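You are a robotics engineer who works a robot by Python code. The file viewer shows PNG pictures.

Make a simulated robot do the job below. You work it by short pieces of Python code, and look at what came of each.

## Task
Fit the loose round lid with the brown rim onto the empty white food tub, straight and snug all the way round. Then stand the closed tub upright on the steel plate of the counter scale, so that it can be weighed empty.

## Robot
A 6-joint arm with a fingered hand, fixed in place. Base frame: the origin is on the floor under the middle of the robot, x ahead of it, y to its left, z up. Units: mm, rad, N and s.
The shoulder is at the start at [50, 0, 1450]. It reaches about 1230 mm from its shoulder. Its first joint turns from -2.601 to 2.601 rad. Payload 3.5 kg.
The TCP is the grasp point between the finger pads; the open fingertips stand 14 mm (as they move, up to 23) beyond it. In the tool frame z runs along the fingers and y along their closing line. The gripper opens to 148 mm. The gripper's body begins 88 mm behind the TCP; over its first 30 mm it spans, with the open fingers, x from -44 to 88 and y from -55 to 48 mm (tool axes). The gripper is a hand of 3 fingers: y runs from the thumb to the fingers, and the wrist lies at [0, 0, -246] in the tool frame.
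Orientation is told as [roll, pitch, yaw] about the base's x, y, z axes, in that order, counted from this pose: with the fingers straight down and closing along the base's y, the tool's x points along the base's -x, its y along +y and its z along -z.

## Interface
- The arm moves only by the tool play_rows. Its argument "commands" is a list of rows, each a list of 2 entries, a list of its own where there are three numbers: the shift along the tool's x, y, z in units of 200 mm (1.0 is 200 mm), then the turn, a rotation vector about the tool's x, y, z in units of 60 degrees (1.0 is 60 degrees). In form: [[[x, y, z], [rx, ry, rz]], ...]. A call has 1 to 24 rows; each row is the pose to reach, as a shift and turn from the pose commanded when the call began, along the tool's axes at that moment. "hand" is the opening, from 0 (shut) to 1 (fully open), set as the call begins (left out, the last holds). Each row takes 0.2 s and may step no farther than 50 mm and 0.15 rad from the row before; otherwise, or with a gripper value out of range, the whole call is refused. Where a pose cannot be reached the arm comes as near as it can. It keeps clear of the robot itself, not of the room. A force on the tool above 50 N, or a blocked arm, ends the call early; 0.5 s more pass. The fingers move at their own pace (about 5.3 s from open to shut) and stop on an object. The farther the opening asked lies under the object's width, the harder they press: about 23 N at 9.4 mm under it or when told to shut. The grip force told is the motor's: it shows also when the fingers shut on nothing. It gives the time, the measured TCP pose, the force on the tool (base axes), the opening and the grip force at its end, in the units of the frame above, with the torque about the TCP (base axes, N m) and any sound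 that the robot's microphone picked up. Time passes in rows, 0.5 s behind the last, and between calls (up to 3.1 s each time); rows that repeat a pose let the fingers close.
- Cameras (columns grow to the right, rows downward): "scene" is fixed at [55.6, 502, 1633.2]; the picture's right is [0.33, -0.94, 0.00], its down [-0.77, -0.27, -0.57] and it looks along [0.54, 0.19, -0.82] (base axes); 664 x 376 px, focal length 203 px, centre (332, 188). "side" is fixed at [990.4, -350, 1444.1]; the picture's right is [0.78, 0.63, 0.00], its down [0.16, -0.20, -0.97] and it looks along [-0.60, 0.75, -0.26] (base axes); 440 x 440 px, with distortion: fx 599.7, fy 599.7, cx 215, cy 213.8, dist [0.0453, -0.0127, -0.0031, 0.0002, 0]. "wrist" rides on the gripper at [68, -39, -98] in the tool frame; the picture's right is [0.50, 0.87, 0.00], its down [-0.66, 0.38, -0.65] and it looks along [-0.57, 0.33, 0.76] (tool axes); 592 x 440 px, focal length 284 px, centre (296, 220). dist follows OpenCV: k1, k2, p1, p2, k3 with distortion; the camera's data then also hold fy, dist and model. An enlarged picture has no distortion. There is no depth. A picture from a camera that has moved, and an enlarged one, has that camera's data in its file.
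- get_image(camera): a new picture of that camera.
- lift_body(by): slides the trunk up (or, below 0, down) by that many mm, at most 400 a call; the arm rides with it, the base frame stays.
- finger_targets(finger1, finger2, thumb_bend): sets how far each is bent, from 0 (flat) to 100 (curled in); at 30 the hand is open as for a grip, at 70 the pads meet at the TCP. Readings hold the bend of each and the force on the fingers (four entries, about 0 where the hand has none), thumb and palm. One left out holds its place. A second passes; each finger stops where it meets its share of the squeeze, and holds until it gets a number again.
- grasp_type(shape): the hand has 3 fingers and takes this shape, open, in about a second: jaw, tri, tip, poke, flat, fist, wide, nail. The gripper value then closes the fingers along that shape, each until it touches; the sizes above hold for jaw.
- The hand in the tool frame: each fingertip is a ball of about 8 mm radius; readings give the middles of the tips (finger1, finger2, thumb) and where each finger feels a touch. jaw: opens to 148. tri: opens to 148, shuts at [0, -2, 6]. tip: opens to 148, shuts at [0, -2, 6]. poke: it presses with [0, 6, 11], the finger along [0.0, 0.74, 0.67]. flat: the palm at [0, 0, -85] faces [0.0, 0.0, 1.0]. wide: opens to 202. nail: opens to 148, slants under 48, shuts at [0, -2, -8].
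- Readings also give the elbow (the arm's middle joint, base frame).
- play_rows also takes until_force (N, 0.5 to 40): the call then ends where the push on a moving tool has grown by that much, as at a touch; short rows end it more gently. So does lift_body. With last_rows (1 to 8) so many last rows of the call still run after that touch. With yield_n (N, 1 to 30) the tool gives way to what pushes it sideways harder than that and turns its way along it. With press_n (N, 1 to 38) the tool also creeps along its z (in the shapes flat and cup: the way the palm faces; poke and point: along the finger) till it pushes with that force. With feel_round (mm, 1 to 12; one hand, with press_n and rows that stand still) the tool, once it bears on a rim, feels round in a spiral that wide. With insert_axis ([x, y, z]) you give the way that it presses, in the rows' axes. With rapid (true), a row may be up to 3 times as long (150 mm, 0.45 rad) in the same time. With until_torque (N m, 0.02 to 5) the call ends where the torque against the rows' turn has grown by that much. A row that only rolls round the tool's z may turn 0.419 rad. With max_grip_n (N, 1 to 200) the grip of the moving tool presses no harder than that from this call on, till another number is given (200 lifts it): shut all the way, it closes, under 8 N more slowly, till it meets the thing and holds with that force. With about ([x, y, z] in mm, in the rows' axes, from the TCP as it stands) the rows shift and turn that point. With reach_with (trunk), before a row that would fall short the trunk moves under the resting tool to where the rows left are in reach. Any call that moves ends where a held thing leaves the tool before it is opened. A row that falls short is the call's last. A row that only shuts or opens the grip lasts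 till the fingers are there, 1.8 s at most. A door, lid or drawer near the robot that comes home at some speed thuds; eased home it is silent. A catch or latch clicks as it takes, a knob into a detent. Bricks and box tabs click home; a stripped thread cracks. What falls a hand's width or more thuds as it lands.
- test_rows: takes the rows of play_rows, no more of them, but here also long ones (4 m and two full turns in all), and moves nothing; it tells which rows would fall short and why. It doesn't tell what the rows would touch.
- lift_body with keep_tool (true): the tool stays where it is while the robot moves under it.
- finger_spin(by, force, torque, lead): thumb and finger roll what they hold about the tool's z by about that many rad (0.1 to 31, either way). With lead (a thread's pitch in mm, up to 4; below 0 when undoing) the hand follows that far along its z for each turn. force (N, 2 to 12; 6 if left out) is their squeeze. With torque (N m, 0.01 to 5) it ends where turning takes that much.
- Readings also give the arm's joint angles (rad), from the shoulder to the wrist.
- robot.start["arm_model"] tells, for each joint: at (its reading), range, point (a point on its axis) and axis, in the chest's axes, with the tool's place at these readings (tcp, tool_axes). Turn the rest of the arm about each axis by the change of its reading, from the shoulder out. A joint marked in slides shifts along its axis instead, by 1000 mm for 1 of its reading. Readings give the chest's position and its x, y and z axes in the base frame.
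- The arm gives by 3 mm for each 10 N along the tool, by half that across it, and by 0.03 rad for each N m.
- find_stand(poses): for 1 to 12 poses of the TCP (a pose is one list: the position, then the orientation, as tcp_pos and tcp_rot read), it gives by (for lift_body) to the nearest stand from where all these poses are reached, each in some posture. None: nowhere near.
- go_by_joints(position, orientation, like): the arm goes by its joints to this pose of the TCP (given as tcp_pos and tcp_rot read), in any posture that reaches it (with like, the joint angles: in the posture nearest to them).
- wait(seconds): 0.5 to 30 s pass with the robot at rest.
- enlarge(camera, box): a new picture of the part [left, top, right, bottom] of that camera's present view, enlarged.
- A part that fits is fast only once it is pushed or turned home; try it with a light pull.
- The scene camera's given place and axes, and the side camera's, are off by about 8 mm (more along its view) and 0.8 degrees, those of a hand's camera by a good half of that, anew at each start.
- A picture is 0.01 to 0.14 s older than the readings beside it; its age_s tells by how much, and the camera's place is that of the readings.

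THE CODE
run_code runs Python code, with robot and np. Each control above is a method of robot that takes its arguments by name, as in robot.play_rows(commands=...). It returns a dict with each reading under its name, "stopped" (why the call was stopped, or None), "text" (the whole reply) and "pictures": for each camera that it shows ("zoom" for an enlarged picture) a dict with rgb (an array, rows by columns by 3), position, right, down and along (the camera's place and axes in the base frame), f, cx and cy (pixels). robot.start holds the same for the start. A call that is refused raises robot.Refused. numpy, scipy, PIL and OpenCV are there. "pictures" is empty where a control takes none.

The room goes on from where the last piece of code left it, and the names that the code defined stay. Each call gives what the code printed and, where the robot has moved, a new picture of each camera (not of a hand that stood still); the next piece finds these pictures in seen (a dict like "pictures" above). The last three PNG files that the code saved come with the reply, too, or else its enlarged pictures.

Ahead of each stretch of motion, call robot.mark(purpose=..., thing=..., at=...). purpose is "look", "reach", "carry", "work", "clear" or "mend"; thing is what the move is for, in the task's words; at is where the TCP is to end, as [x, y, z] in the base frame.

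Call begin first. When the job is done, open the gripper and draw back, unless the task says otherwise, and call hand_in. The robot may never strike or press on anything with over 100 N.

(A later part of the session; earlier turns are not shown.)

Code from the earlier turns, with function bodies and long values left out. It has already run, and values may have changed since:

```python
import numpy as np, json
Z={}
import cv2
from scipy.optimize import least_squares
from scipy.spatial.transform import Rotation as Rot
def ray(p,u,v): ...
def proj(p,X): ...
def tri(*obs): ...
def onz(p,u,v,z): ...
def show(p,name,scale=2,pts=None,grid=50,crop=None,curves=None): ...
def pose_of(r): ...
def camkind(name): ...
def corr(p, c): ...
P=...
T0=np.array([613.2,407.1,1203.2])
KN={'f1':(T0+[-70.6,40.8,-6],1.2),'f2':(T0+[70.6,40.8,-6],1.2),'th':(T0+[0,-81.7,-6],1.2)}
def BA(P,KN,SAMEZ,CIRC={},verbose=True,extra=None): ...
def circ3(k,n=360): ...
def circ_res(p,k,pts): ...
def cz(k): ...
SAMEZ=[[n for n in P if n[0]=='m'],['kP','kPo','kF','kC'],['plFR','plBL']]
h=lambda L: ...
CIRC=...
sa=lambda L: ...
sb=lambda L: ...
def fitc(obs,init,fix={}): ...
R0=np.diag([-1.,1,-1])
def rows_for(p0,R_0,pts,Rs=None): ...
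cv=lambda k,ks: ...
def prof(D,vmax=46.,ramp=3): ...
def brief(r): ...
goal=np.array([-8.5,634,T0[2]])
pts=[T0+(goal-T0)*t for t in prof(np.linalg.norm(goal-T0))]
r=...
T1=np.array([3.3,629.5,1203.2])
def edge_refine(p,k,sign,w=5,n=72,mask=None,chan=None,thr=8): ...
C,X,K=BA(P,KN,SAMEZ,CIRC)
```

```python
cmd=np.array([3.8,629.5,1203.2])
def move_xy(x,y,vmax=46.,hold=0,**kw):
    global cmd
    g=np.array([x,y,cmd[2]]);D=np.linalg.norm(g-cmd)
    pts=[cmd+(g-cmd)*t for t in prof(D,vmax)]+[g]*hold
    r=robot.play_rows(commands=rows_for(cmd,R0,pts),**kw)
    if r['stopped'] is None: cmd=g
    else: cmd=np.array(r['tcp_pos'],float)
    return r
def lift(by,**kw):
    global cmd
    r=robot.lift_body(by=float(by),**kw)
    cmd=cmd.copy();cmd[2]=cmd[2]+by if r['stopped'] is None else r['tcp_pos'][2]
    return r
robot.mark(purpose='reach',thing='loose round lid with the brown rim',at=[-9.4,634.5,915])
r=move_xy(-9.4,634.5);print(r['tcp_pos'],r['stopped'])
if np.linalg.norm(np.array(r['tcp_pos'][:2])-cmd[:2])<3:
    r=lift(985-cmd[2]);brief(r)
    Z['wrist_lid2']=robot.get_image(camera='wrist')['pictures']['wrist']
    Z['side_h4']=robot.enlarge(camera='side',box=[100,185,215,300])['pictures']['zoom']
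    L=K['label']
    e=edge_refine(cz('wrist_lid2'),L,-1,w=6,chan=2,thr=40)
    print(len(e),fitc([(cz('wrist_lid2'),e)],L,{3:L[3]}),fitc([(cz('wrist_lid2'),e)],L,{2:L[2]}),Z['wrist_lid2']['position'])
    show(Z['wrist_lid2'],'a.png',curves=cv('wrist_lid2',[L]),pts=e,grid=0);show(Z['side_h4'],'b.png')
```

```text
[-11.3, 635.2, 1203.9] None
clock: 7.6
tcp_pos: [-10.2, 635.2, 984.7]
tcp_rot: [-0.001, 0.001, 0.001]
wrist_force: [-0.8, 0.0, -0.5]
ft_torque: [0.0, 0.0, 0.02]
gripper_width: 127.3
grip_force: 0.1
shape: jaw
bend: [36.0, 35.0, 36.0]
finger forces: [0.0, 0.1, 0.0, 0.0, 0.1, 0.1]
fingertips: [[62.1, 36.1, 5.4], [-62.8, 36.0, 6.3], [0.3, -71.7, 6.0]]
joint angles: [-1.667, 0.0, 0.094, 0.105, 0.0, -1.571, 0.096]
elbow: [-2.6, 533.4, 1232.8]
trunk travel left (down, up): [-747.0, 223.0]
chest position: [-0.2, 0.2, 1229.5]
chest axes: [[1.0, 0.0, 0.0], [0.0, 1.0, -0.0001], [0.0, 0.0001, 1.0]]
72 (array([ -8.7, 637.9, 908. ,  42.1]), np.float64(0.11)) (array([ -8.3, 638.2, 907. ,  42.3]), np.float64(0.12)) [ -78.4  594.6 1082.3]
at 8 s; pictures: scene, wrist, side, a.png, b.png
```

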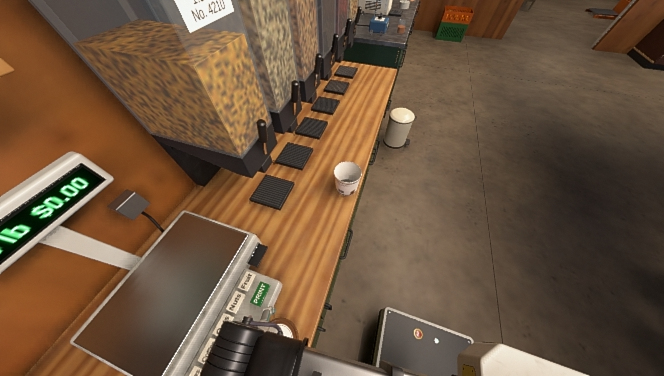

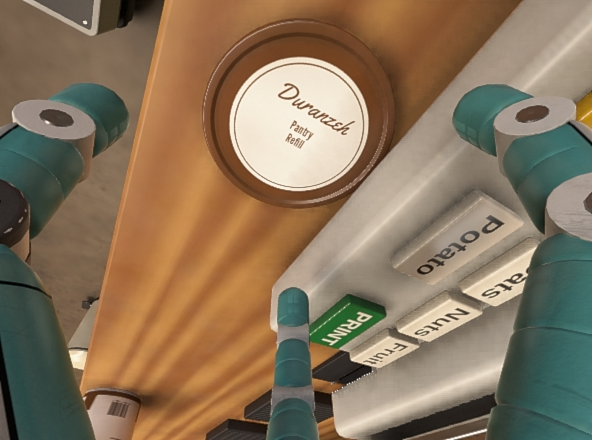

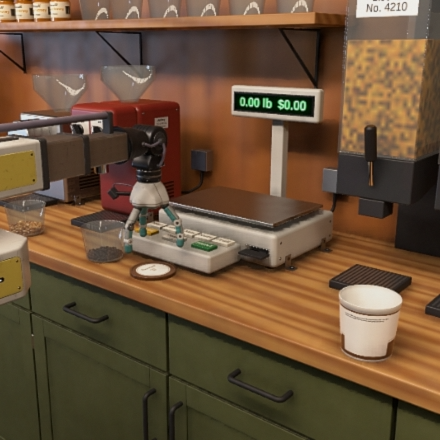

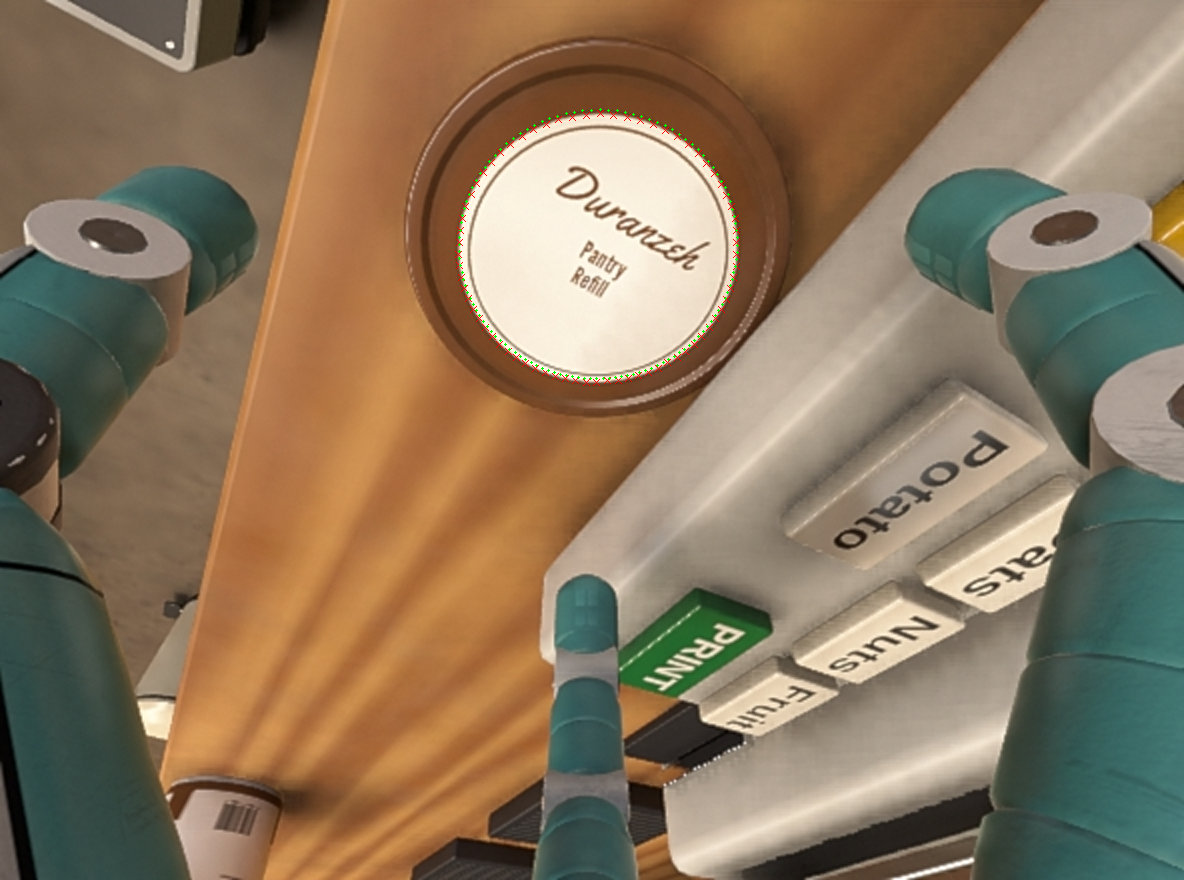

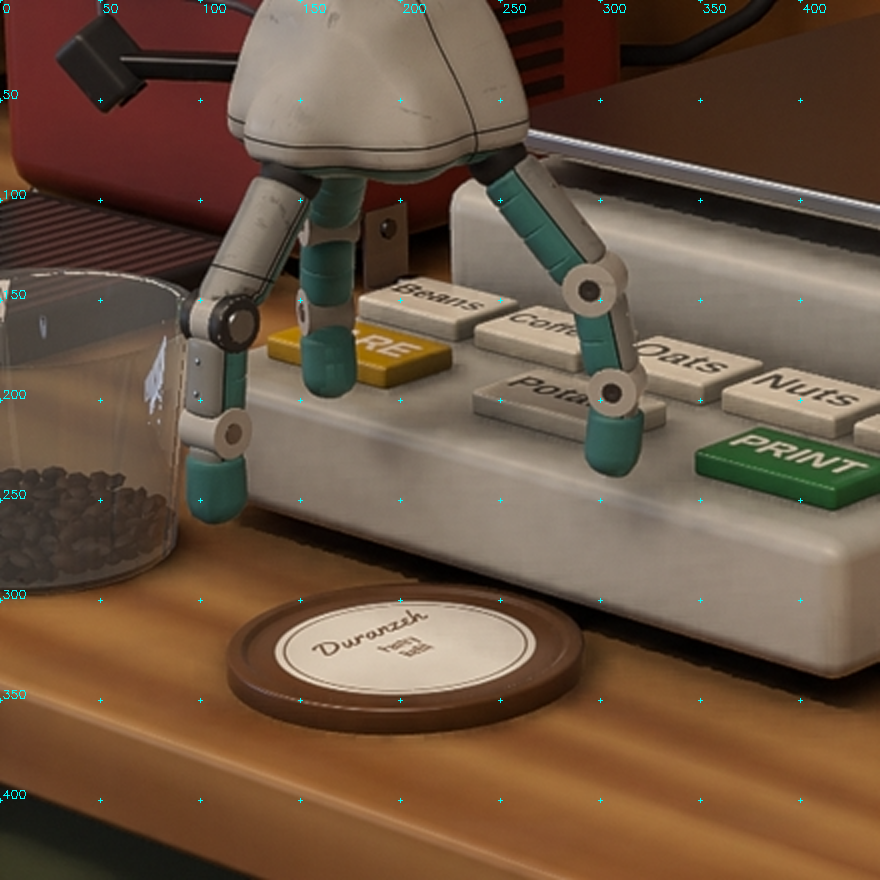

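```python
r=lift(911-r['tcp_pos'][2],until_force=3);brief(r)
Z['side_h5']=robot.enlarge(camera='side',box=[110,215,195,300])['pictures']['zoom']
show(Z['side_h5'],'b.png',grid=0)
```

```text
clock: 12.9
tcp_pos: [-11.7, 635.7, 912.9]
tcp_rot: [0.001, 0.001, 0.001]
wrist_force: [-0.1, -0.6, 3.8]
ft_torque: [0.04, -0.02, -0.01]
gripper_width: 126.9
grip_force: 0.0
shape: jaw
bend: [35.0, 35.0, 36.0]
finger forces: [1.6, 1.8, 0.0, 0.0, 1.0, 0.0]
fingertips: [[62.1, 35.9, 5.5], [-62.8, 36.0, 6.3], [0.3, -71.7, 6.0]]
touch: [[66.5, 38.4, 13.4], [-67.2, 37.9, 13.2], [0.2, -76.5, 13.3]]
joint angles: [-1.667, 0.0, 0.094, 0.105, 0.0, -1.569, 0.096]
elbow: [-1.4, 534.3, 1159.7]
trunk travel left (down, up): [-674.0, 296.0]
chest position: [-0.4, 0.3, 1159.1]
chest axes: [[1.0, 0.0, 0.0], [0.0, 1.0, 0.0001], [0.0, -0.0001, 1.0]]
stopped: the force on the tool changed by as much as was asked; the commanded pose is now the measured one
at 13 s; pictures: scene, wrist, side, b.png
```

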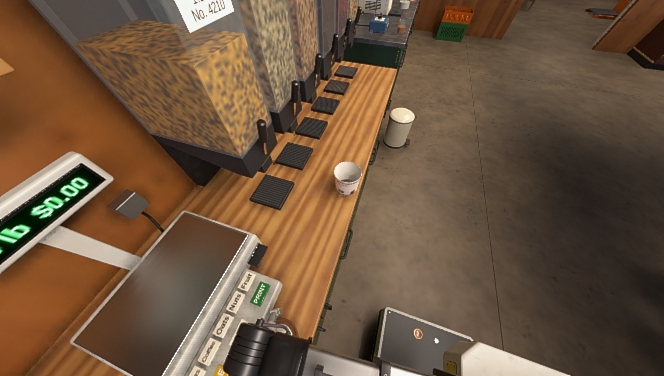

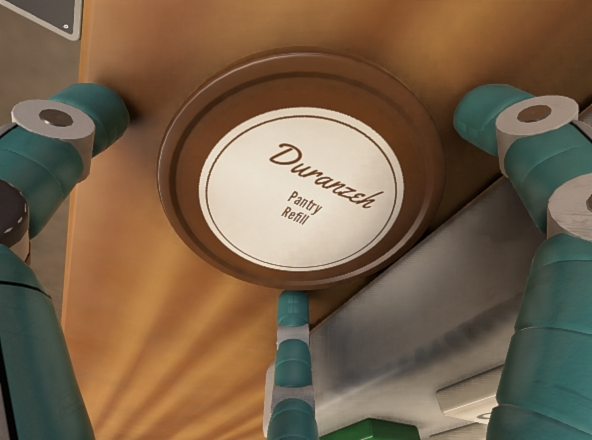

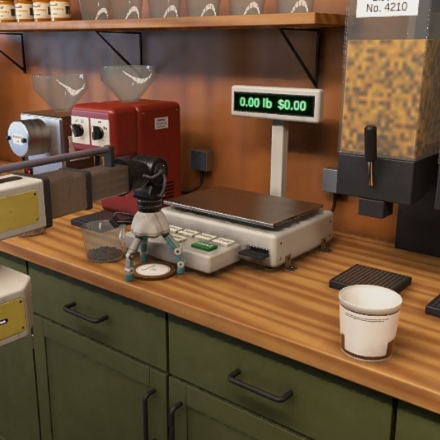

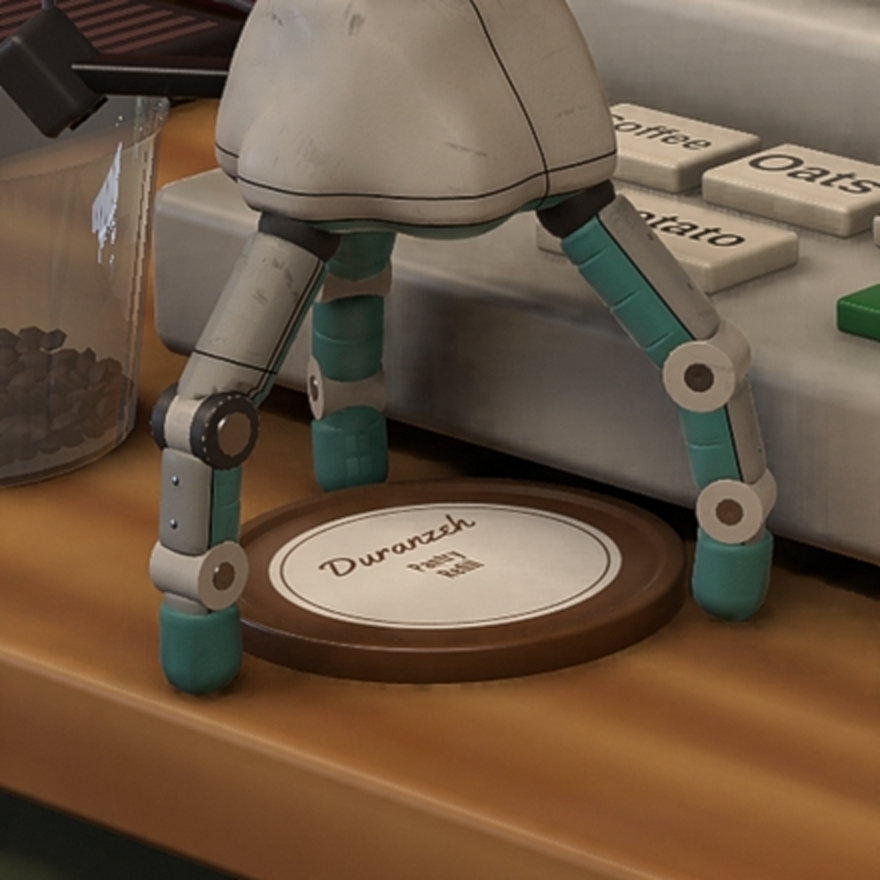

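```python
cmd=np.array([-10.9,635.2,912.9])
r=robot.play_rows(commands=[[[0,0,0],[0,0,0]]],hand=0.68);brief(r)
Z['side_h5']=robot.enlarge(camera='side',box=[110,215,195,300])['pictures']['zoom']
show(Z['side_h5'],'b.png',grid=0)
```

```text
clock: 14.1
tcp_pos: [-10.2, 635.6, 914.6]
tcp_rot: [0.001, 0.001, 0.001]
wrist_force: [-0.2, 3.0, 19.9]
mean force: [0.38, 0.72, 10.53]
ft_torque: [-0.1, 0.01, 0.03]
gripper_width: 109.3
grip_force: 22.8
shape: jaw
bend: [40.0, 40.0, 40.0]
finger forces: [23.8, 23.6, 0.0, 0.0, 22.7, 0.0]
fingertips: [[55.1, 30.7, 4.7], [-54.8, 30.7, 5.2], [0.1, -63.0, 6.3]]
touch: [[52.4, 30.0, 8.7], [-51.8, 31.0, 8.0], [0.2, -60.5, 8.2]]
joint angles: [-1.667, 0.0, 0.094, 0.105, 0.0, -1.571, 0.096]
elbow: [-0.3, 534.9, 1161.5]
joints allow a turn about the tool's z of: [2.793, -2.967]
trunk travel left (down, up): [-674.0, 296.0]
chest position: [-0.7, -0.9, 1158.4]
chest axes: [[1.0, 0.0, 0.0], [0.0, 1.0, 0.0008], [0.0, -0.0008, 1.0]]
at 14 s; pictures: scene, wrist, side, b.png
```

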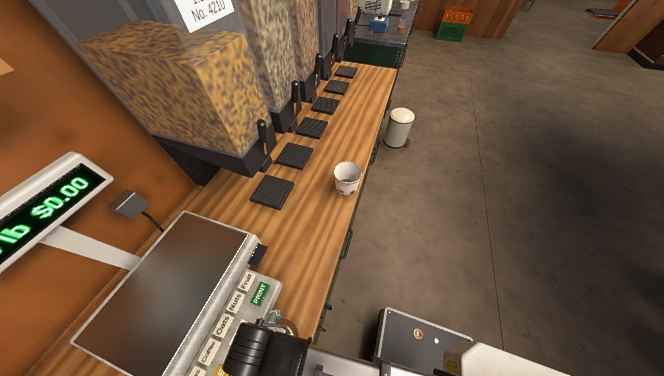

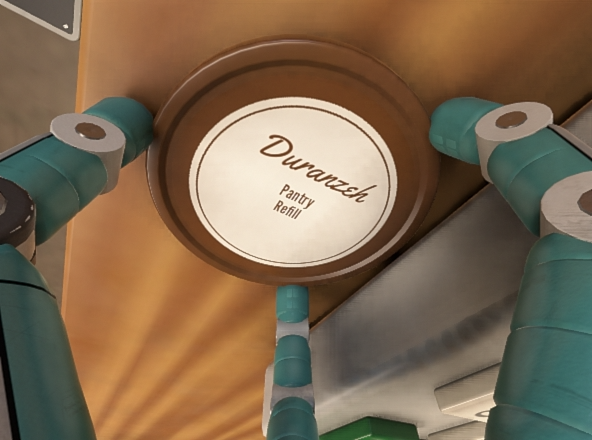

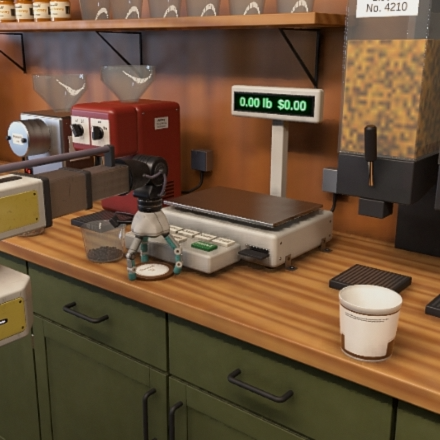

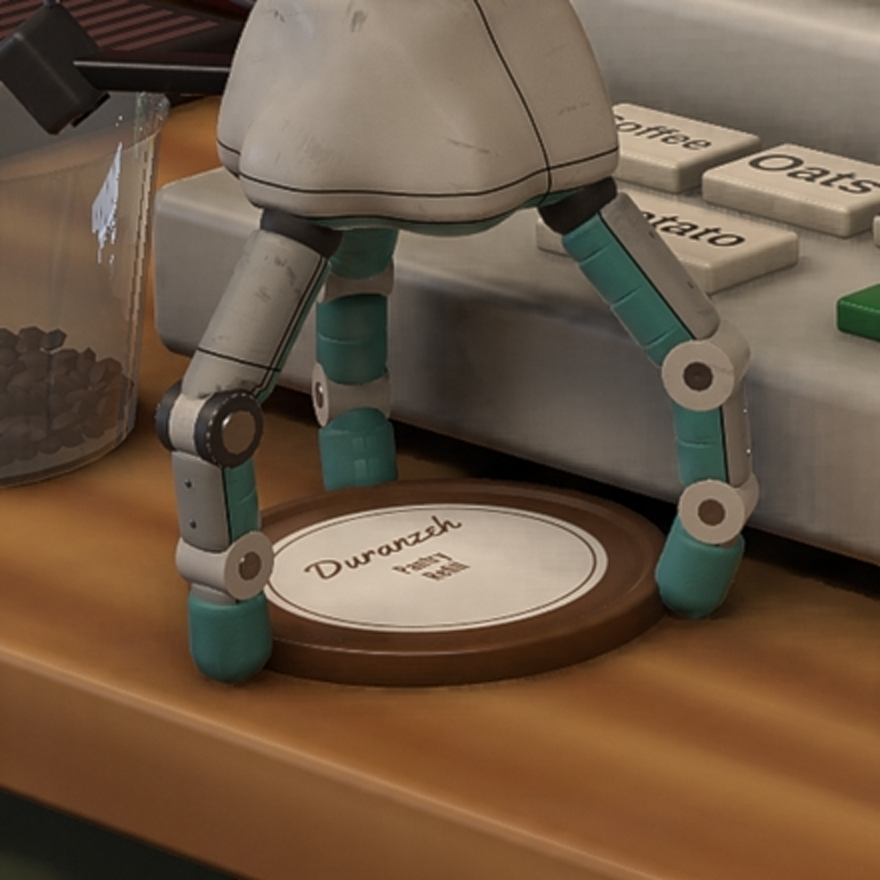

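```python
robot.mark(purpose='carry',thing='loose round lid with the brown rim',at=[574,607,1015])
def sh(r): print({k:r.get(k) for k in ['tcp_pos','wrist_force','ft_torque','gripper_width','finger forces','touch','stopped']})
r=lift(3.2);sh(r)
if r['gripper_width']>106 and r['wrist_force'][2]<10 and r['stopped'] is None:
    r=move_xy(cmd[0]+6,cmd[1]-16);sh(r)
    if r['gripper_width']>106 and r['stopped'] is None:
        r=lift(1045-r['tcp_pos'][2]);brief(r)
        Z['wrist_lid3']=robot.get_image(camera='wrist')['pictures']['wrist']
        Z['side_h6']=robot.enlarge(camera='side',box=[105,160,190,245])['pictures']['zoom']
        show(Z['side_h6'],'b.png',grid=0)
```

```text
{'tcp_pos': [-9.8, 635.2, 916.8], 'wrist_force': [-1.0, 1.1, -1.7], 'ft_torque': [-0.12, -0.02, 0.01], 'gripper_width': 108.5, 'finger forces': [18.8, 17.9, 0.0, 0.1, 15.6, 0.0], 'touch': [[50.3, 28.1, 5.5], [-50.2, 27.1, 6.9], [1.2, -60.1, 6.3]], 'stopped': None}
{'tcp_pos': [-4.9, 619.8, 917.1], 'wrist_force': [0.2, -0.2, -0.1], 'ft_torque': [0.0, 0.03, 0.03], 'gripper_width': 108.5, 'finger forces': [19.4, 17.5, 0.0, 0.0, 16.8, 0.1], 'touch': [[51.1, 28.1, 5.5], [-50.7, 27.0, 6.4], [0.4, -60.4, 6.4]], 'stopped': None}
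clock: 17.7
tcp_pos: [-4.4, 620.3, 1043.7]
tcp_rot: [-0.001, -0.001, -0.001]
wrist_force: [-0.3, 0.3, -0.5]
ft_torque: [-0.01, 0.0, -0.01]
gripper_width: 108.5
grip_force: 19.2
shape: jaw
bend: [40.0, 41.0, 41.0]
finger forces: [19.9, 16.7, 0.0, 0.1, 17.3, 0.0]
fingertips: [[54.5, 29.7, 5.6], [-53.7, 29.6, 5.2], [-1.0, -64.0, 7.4]]
touch: [[51.1, 28.0, 6.2], [-50.5, 26.7, 6.4], [0.5, -59.8, 5.9]]
joint angles: [-1.658, 0.0, 0.086, 0.096, 0.0, -1.571, 0.087]
elbow: [4.7, 519.6, 1292.4]
trunk travel left (down, up): [-805.0, 165.0]
chest position: [-0.4, 0.4, 1290.3]
chest axes: [[1.0, 0.0, 0.0], [0.0, 1.0, -0.0003], [0.0, 0.0003, 1.0]]
at 18 s; pictures: scene, wrist, side, b.png
```

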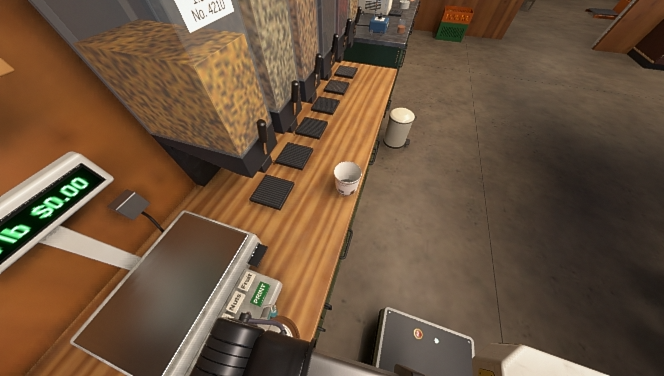

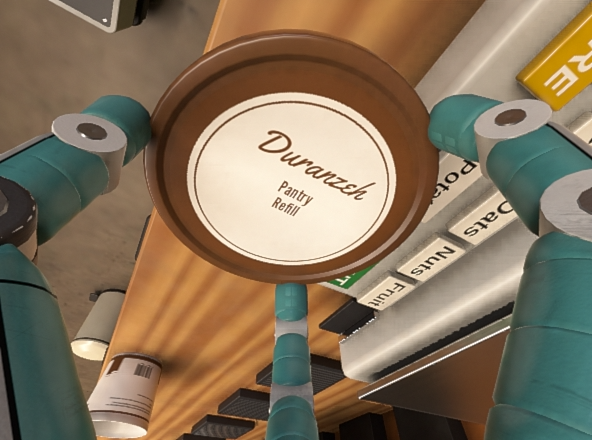

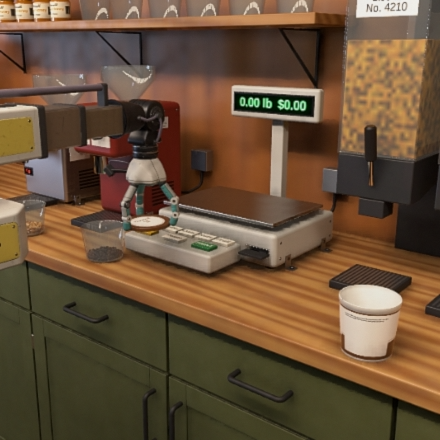

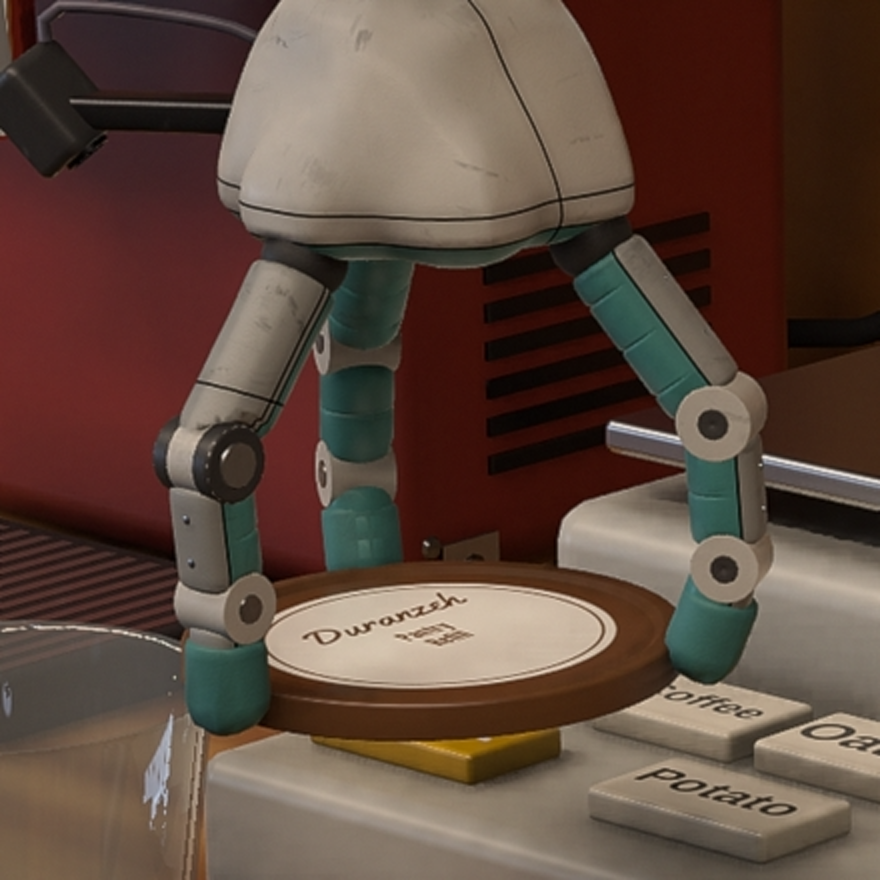

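```python
def circ3(k,n=360):
    a=np.linspace(0,2*np.pi,n,endpoint=False)
    sx,sy=(k[4],k[5]) if len(k)>4 else (0,0)
    Q=np.stack([k[3]*np.cos(a),k[3]*np.sin(a),0*a],1)
    if sx or sy: Q=Q@Rot.from_rotvec([np.radians(sx),np.radians(sy),0]).as_matrix().T
    return Q+np.array(k[:3])
def label_pts(p,guess):
    # outline of the bright label nearest the guess
    c=proj(p,np.array(guess[:3]))[0]
    k=np.array(guess,float)
    for w in (12,5,3):
        e=edge_refine(p,k,-1,w=w,chan=2,thr=40)
        f=lambda x:circ_res(p,np.r_[x,k[3:]],e)
        k[:3]=least_squares(f,k[:3],loss='cauchy',f_scale=.5).x
    res=circ_res(p,k,e)
    return [q for q,d in zip(e,res) if abs(d)<.7]
def label_mask(p,guess,thr):
    c=proj(p,np.array(guess[:3]))[0]
    m=(p['rgb'].min(2)>thr).astype(np.uint8)
    roi=np.zeros_like(m);g=np.array(guess,float);g[3]+=7
    cv2.fillPoly(roi,[proj(p,circ3(g,60)).astype(np.int32)],1)
    m=cv2.morphologyEx(m*roi,cv2.MORPH_CLOSE,np.ones((5,5),np.uint8))
    cs,_=cv2.findContours(m,cv2.RETR_EXTERNAL,cv2.CHAIN_APPROX_NONE)
    e=max(cs,key=cv2.contourArea)[::5,0]+.5
    k=np.array(guess,float)
    k[:3]=least_squares(lambda x:circ_res(p,np.r_[x,k[3:]],e),k[:3],loss='cauchy',f_scale=.5).x
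    e=edge_refine(p,k,-1,w=3,chan=2,thr=40)
    return [q for q,d in zip(e,circ_res(p,k,e)) if abs(d)<.9]
g=[-5,618,1037,42.1,0,0]
ew=label_mask(cz('wrist_lid3'),g,140);es=label_mask(cz('side_h6'),g,110)
print(len(ew),len(es))
print('wrist level',fitc([(cz('wrist_lid3'),ew)],g,{3:42.1,4:0,5:0}))
print('wrist tilt',fitc([(cz('wrist_lid3'),ew)],g,{3:42.1}))
print('side tilt',fitc([(cz('side_h6'),es)],g,{3:42.1}))
print('both',fitc([(cz('wrist_lid3'),ew),(cz('side_h6'),es)],g,{3:42.1}))
e2=label_mask(cz('wrist_lid2'),[-9,638,907,42.1,0,0],140)
print('ref on the counter',fitc([(cz('wrist_lid2'),e2)],[-9,638,907,42.1,0,0],{3:42.1}),fitc([(cz('side_lid'),CIRC['label']['obs']['side_lid'])],[-9,638,907,42.1,0,0],{3:42.1}))
print(Z['wrist_lid3']['position']+[68,39,-98],cmd)
show(Z['wrist_lid3'],'a.png',pts=ew,grid=0);show(Z['side_h6'],'b.png',pts=es,grid=0)
```

```text
72 63
wrist level (array([  -4.7,  618.6, 1036.7,   42.1,    0. ,    0. ]), np.float64(0.13))
wrist tilt (array([  -4.7,  618.6, 1036.7,   42.1,    0. ,    0. ]), np.float64(0.13))
side tilt (array([   2.4,  610.1, 1040.1,   42.1,    0. ,    0. ]), np.float64(0.26))
both (array([  -4.8,  618.4, 1036.9,   42.1,    0. ,    0. ]), np.float64(0.31))
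ref on the counter (array([ -8.7, 638. , 907.9,  42.1,   0. ,   0. ]), np.float64(0.11)) (array([-11.9, 640.1, 905.6,  42.1,   0. ,   0. ]), np.float64(0.1))
[  -4.4  619.5 1042.2] [  -4.9  619.2 1044. ]
at 18 s; pictures: a.png, b.png
```

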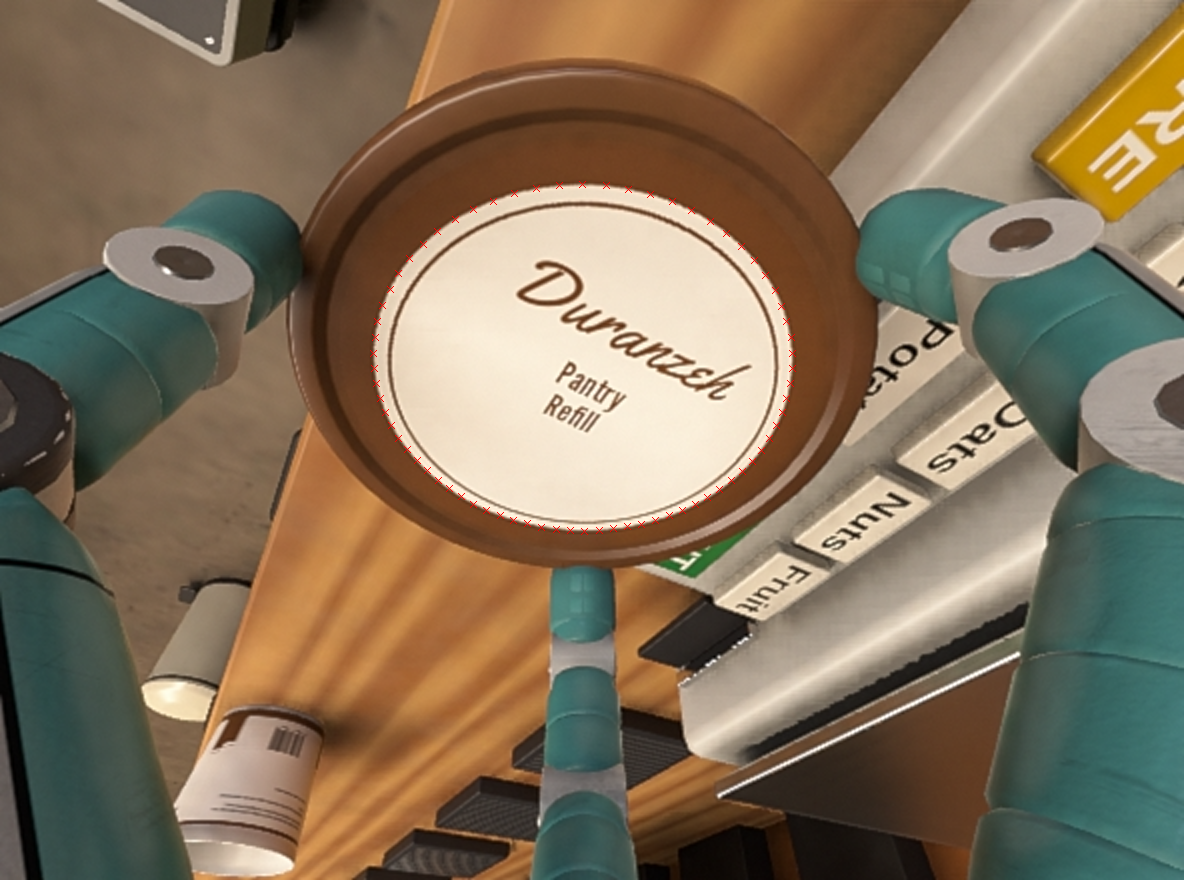

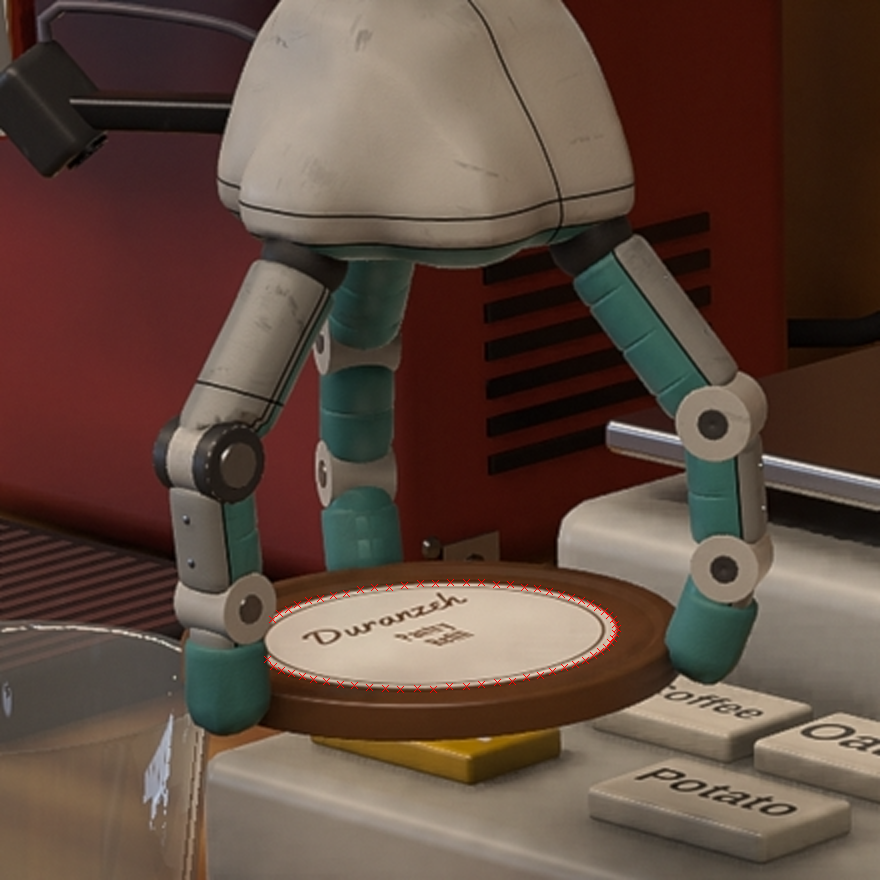

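```python
def fitc(obs,init,fix={}):
    idx=[i for i in range(len(init)) if i not in fix]
    def full(x):
        k=np.array(init,float)
        for i,v in fix.items():k[i]=v
        k[idx]=x;return k
    f=lambda x:np.concatenate([circ_res(p,full(x),pts) for p,pts in obs])
    so=least_squares(f,np.array(init,float)[idx]+1e-3);return full(so.x).round(2),np.sqrt((so.fun**2).mean()).round(2)
np.set_printoptions(suppress=True)
print('wrist tilt',fitc([(cz('wrist_lid3'),ew)],g,{3:42.1}))
kk=fitc([(cz('wrist_lid3'),ew),(cz('side_h6'),es)],g,{3:42.1});print('both',kk)
print('ref',fitc([(cz('wrist_lid2'),e2)],[-9,638,907,42.1,0,0],{3:42.1}))
r=move_xy(574.3,608.2,vmax=42);brief(r)
Z['wrist_o1']=robot.get_image(camera='wrist')['pictures']['wrist']
Z['side_o1']=robot.enlarge(camera='side',box=[320,255,430,365])['pictures']['zoom']
Z['scene_o1']=robot.enlarge(camera='scene',box=[312,144,382,204])['pictures']['zoom']
show(Z['side_o1'],'a.png',grid=0);show(Z['scene_o1'],'b.png',3,crop=(180,0,520,360),grid=0)
```

```text
wrist tilt (array([  -4.56,  618.5 , 1036.63,   42.1 ,    0.62,    0.09]), np.float64(0.07))
both (array([  -4.78,  618.34, 1036.9 ,   42.1 ,    0.43,    0.21]), np.float64(0.25))
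ref (array([ -8.64, 637.98, 907.83,  42.1 ,  -0.05,  -0.22]), np.float64(0.11))
clock: 21.7
tcp_pos: [573.7, 608.8, 1045.7]
tcp_rot: [-0.001, -0.001, -0.001]
wrist_force: [0.4, 0.4, 0.0]
ft_torque: [-0.01, 0.02, -0.02]
gripper_width: 108.5
grip_force: 19.3
shape: jaw
bend: [40.0, 41.0, 41.0]
finger forces: [19.7, 16.6, 0.0, 0.0, 17.2, 0.0]
fingertips: [[54.5, 29.7, 5.6], [-53.7, 29.6, 5.2], [-1.0, -64.0, 7.4]]
touch: [[50.4, 28.2, 6.4], [-49.9, 26.6, 6.4], [1.9, -59.7, 6.0]]
joint angles: [-0.86, 0.0, 0.176, 0.187, 0.0, -1.571, -0.71]
elbow: [508.3, 530.0, 1289.9]
joints allow a turn about the tool's z of: [0.0, 0.0]
trunk travel left (down, up): [-805.0, 165.0]
chest position: [-0.6, 0.0, 1289.7]
chest axes: [[1.0, 0.0, 0.0], [0.0, 1.0, -0.0002], [0.0, 0.0002, 1.0]]
at 22 s; pictures: scene, wrist, side, a.png, b.png
```

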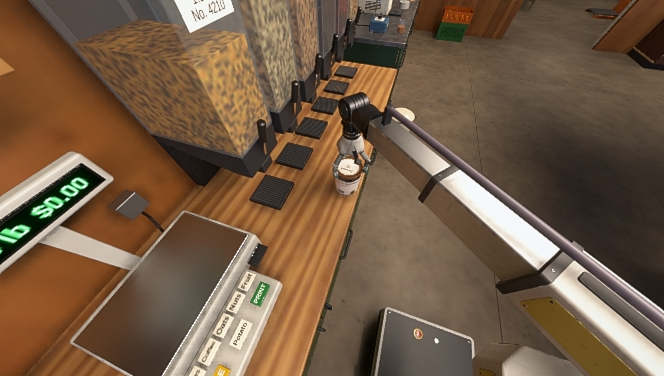

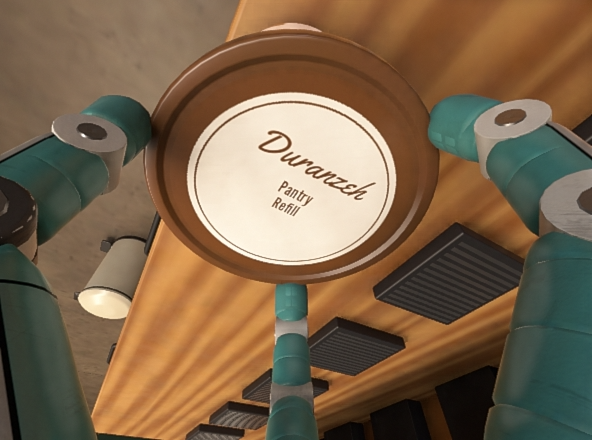

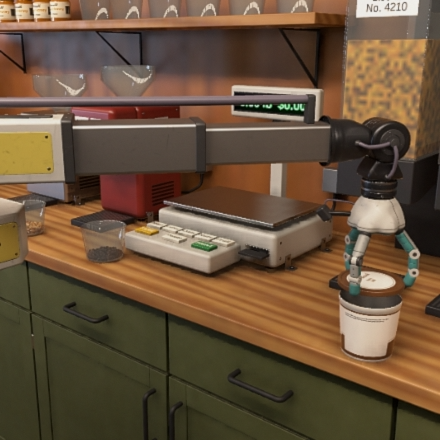

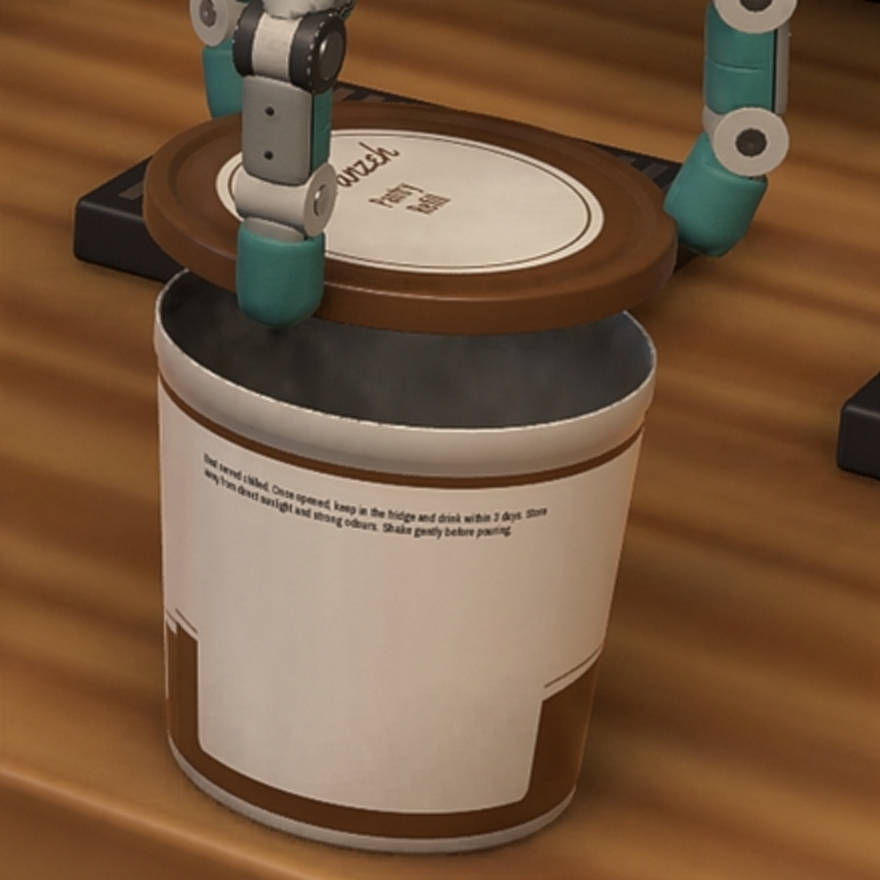

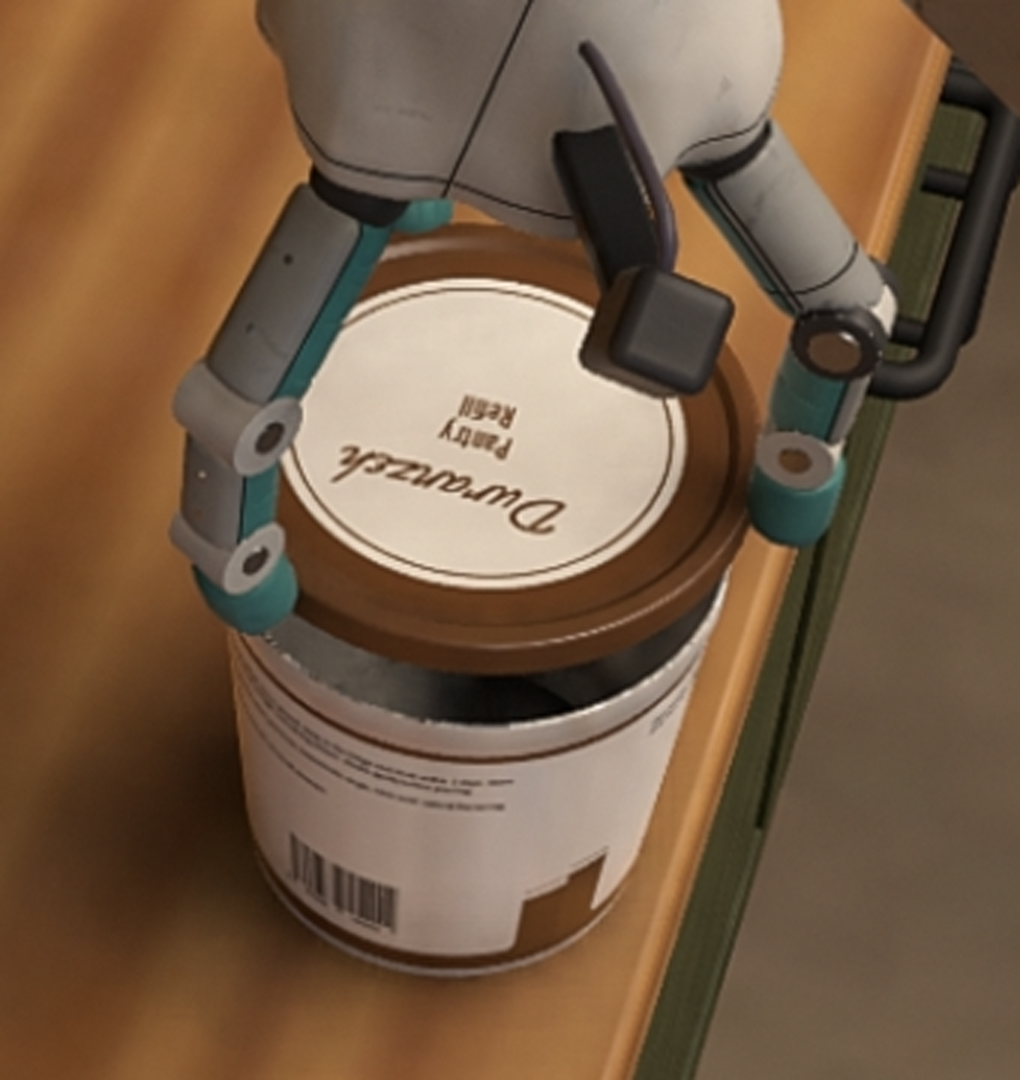

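```python
def lid_fit(ks,g):
    k=np.array(g,float)
    for w,tol in ((7,2),(4,.8),(3,.5)):
        obs=[(cz(n),edge_refine(cz(n),k,-1,w=w,chan=2,thr=45,n=120)) for n in ks]
        f=lambda x:np.concatenate([circ_res(p,np.r_[x[:3],42.1,x[3:]],e) for p,e in obs])
        so=least_squares(f,np.r_[k[:3],k[4:]+1e-3],loss='cauchy',f_scale=.3);k=np.r_[so.x[:3],42.1,so.x[3:]]
    return k,obs,np.median(abs(so.fun))
k,obs,m=lid_fit(['side_o1','scene_o1'],[574,607,1038,42.1,0,0]);print(k.round(2),m)
o=CIRC['tubtop']['obs']
Tt=fitc([(cz(n),o[n]) for n in ['side_tub','scene_tub']],K['tubtop']);print(Tt)
print(Z['wrist_o1']['position']+[68,39,-98],fitc([(cz('wrist_o1'),label_mask(cz('wrist_o1'),k,140))],k,{3:42.1}))
ks=[k,Tt[0],np.r_[k[:2],k[2]-7.5,57.5,k[4:]]]
show(Z['side_o1'],'a.png',3,crop=(50,30,400,280),grid=0,curves=cv('side_o1',ks));show(Z['scene_o1'],'b.png',4,crop=(220,50,480,300),grid=0,curves=cv('scene_o1',ks))
show(Z['scene_tub'],'c.png',4,crop=(220,50,480,300),grid=0,curves=cv('scene_tub',[Tt[0]]))
```

```text
[ 572.78  607.56 1036.81   42.1     0.32    0.26] 0.12466551341473056
(array([ 574.07,  607.1 , 1005.68,   54.45]), np.float64(0.37))
[ 575.   608.4 1043.1] (array([ 574.77,  607.05, 1037.31,   42.1 ,    0.55,    0.18]), np.float64(0.07))
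at 22 s; pictures: a.png, b.png, c.png
```

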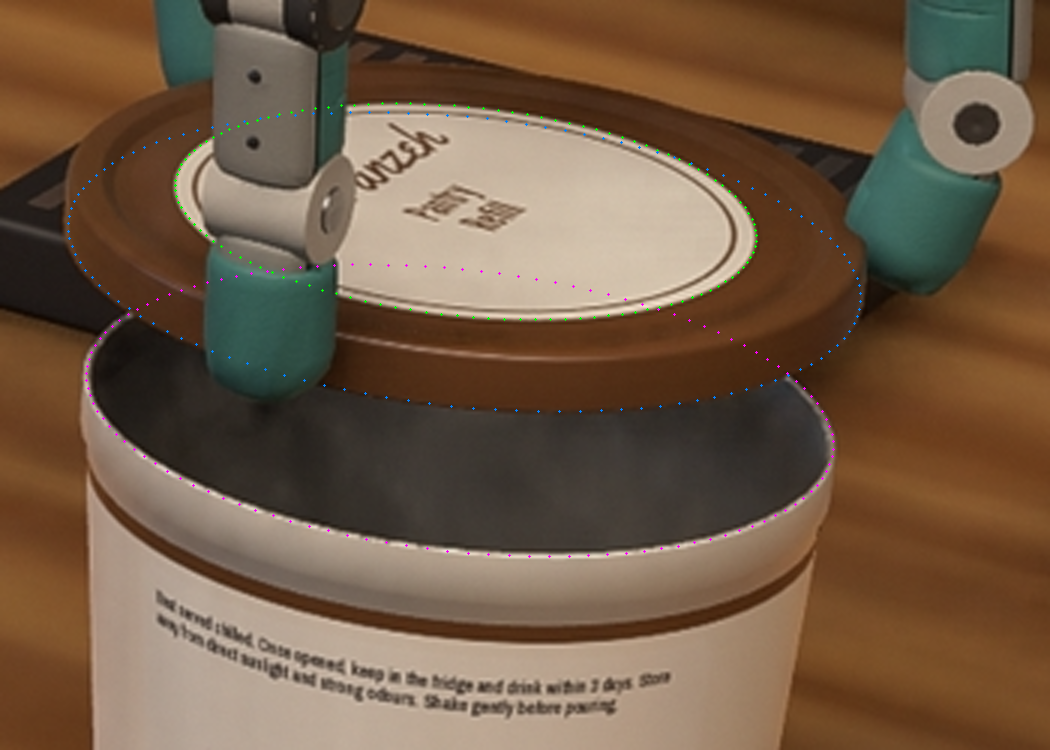

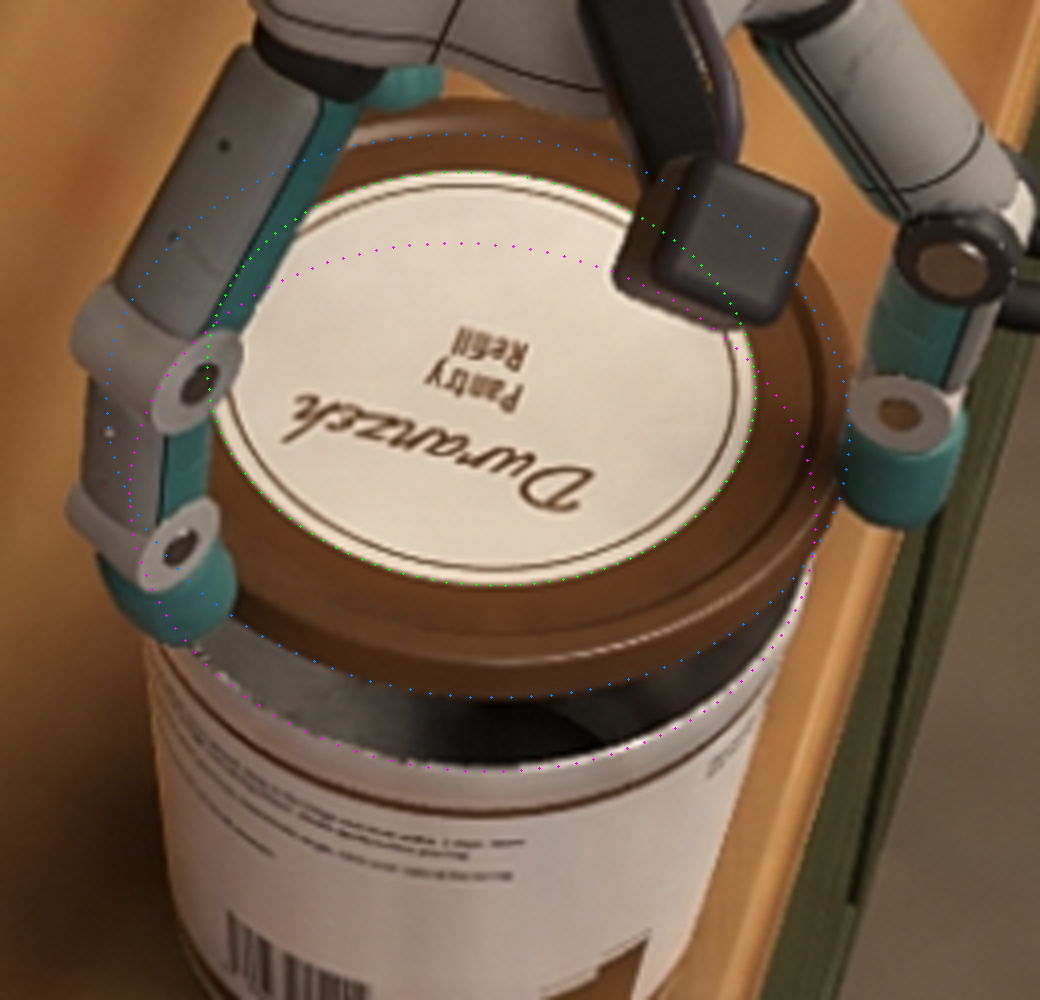

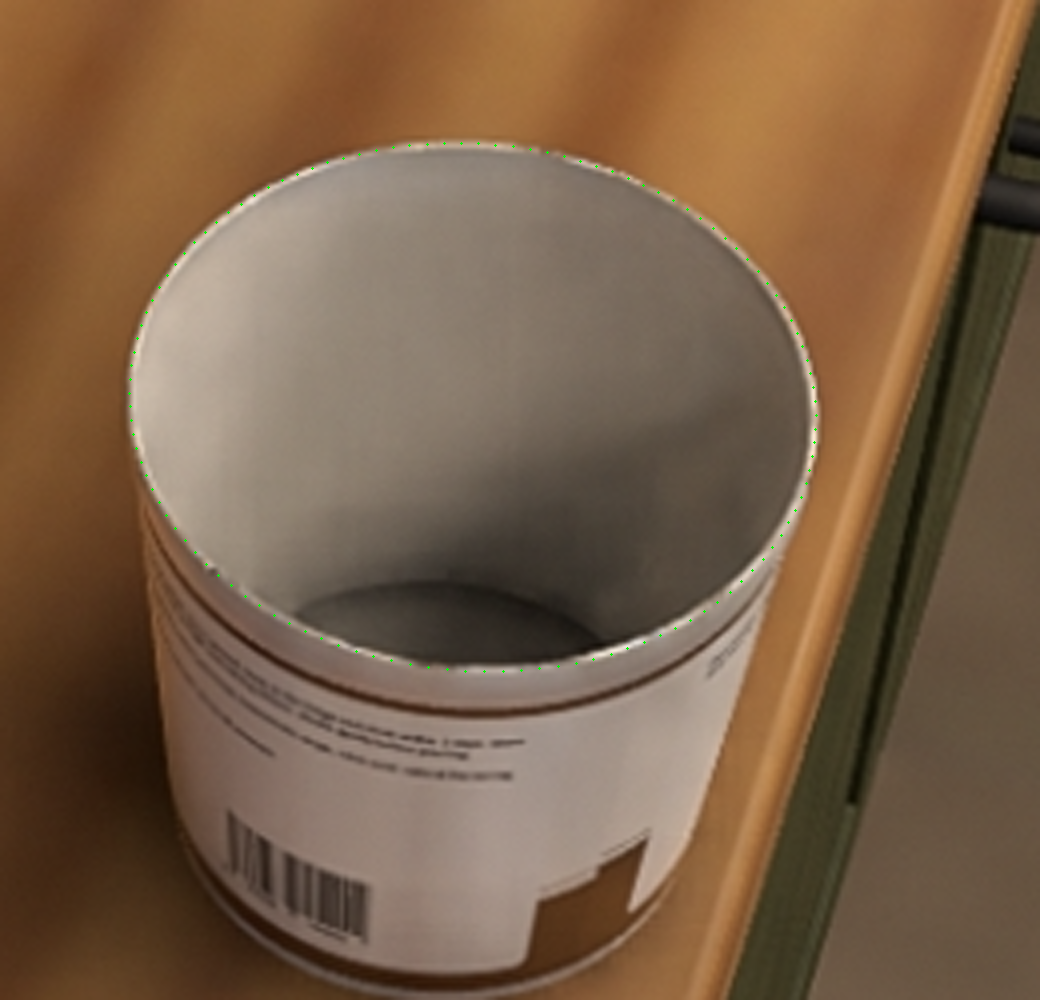

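```python
r=move_xy(cmd[0]+1.4,cmd[1]-0.5);sh(r)
r=lift(-32,until_force=5);brief(r)
def look_tub(tag,g):
    Z['wrist_'+tag]=robot.get_image(camera='wrist')['pictures']['wrist']
    Z['side_'+tag]=robot.enlarge(camera='side',box=[320,260,425,365])['pictures']['zoom']
    Z['scene_'+tag]=robot.enlarge(camera='scene',box=[312,144,382,204])['pictures']['zoom']
    k,obs,m=lid_fit(['side_'+tag,'scene_'+tag],g);print('lid',k.round(2),m)
    show(Z['side_'+tag],'a.png',grid=0);show(Z['scene_'+tag],'b.png',3,crop=(180,20,520,360),grid=0)
    return k
k=look_tub('o2',[574,607,r['tcp_pos'][2]-7,42.1,0,0])
```

```text
{'tcp_pos': [573.8, 608.0, 1045.5], 'wrist_force': [0.9, -1.0, -0.5], 'ft_torque': [0.02, 0.02, 0.03], 'gripper_width': 108.5, 'finger forces': [19.8, 16.6, 0.0, 0.1, 17.2, 0.0], 'touch': [[50.7, 28.4, 6.2], [-50.1, 26.8, 5.5], [1.4, -60.3, 5.9]], 'stopped': None}
clock: 24.9
tcp_pos: [574.0, 607.5, 1015.1]
tcp_rot: [-0.003, -0.001, -0.001]
wrist_force: [0.8, 1.9, 5.8]
ft_torque: [-0.05, 0.01, -0.02]
gripper_width: 108.4
grip_force: 19.3
shape: jaw
bend: [40.0, 41.0, 41.0]
finger forces: [19.6, 17.0, 0.0, 0.1, 16.9, 0.0]
fingertips: [[54.5, 29.7, 5.6], [-53.7, 29.6, 5.2], [-1.0, -64.0, 7.4]]
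touch: [[50.8, 27.4, 5.3], [-50.3, 26.9, 6.3], [1.1, -59.7, 5.3]]
joint angles: [-0.86, 0.0, 0.178, 0.187, -0.002, -1.573, -0.71]
elbow: [508.3, 533.7, 1260.8]
trunk travel left (down, up): [-777.0, 193.0]
chest position: [-0.2, -0.8, 1261.0]
chest axes: [[1.0, 0.0, 0.0002], [0.0, 1.0, 0.0001], [-0.0002, -0.0001, 1.0]]
stopped: the force on the tool changed by as much as was asked; the commanded pose is now the measured one
lid [ 573.84  606.84 1008.71   42.1    -0.16    0.24] 0.10854027048897398
at 25 s; pictures: scene, wrist, side, a.png, b.png
```

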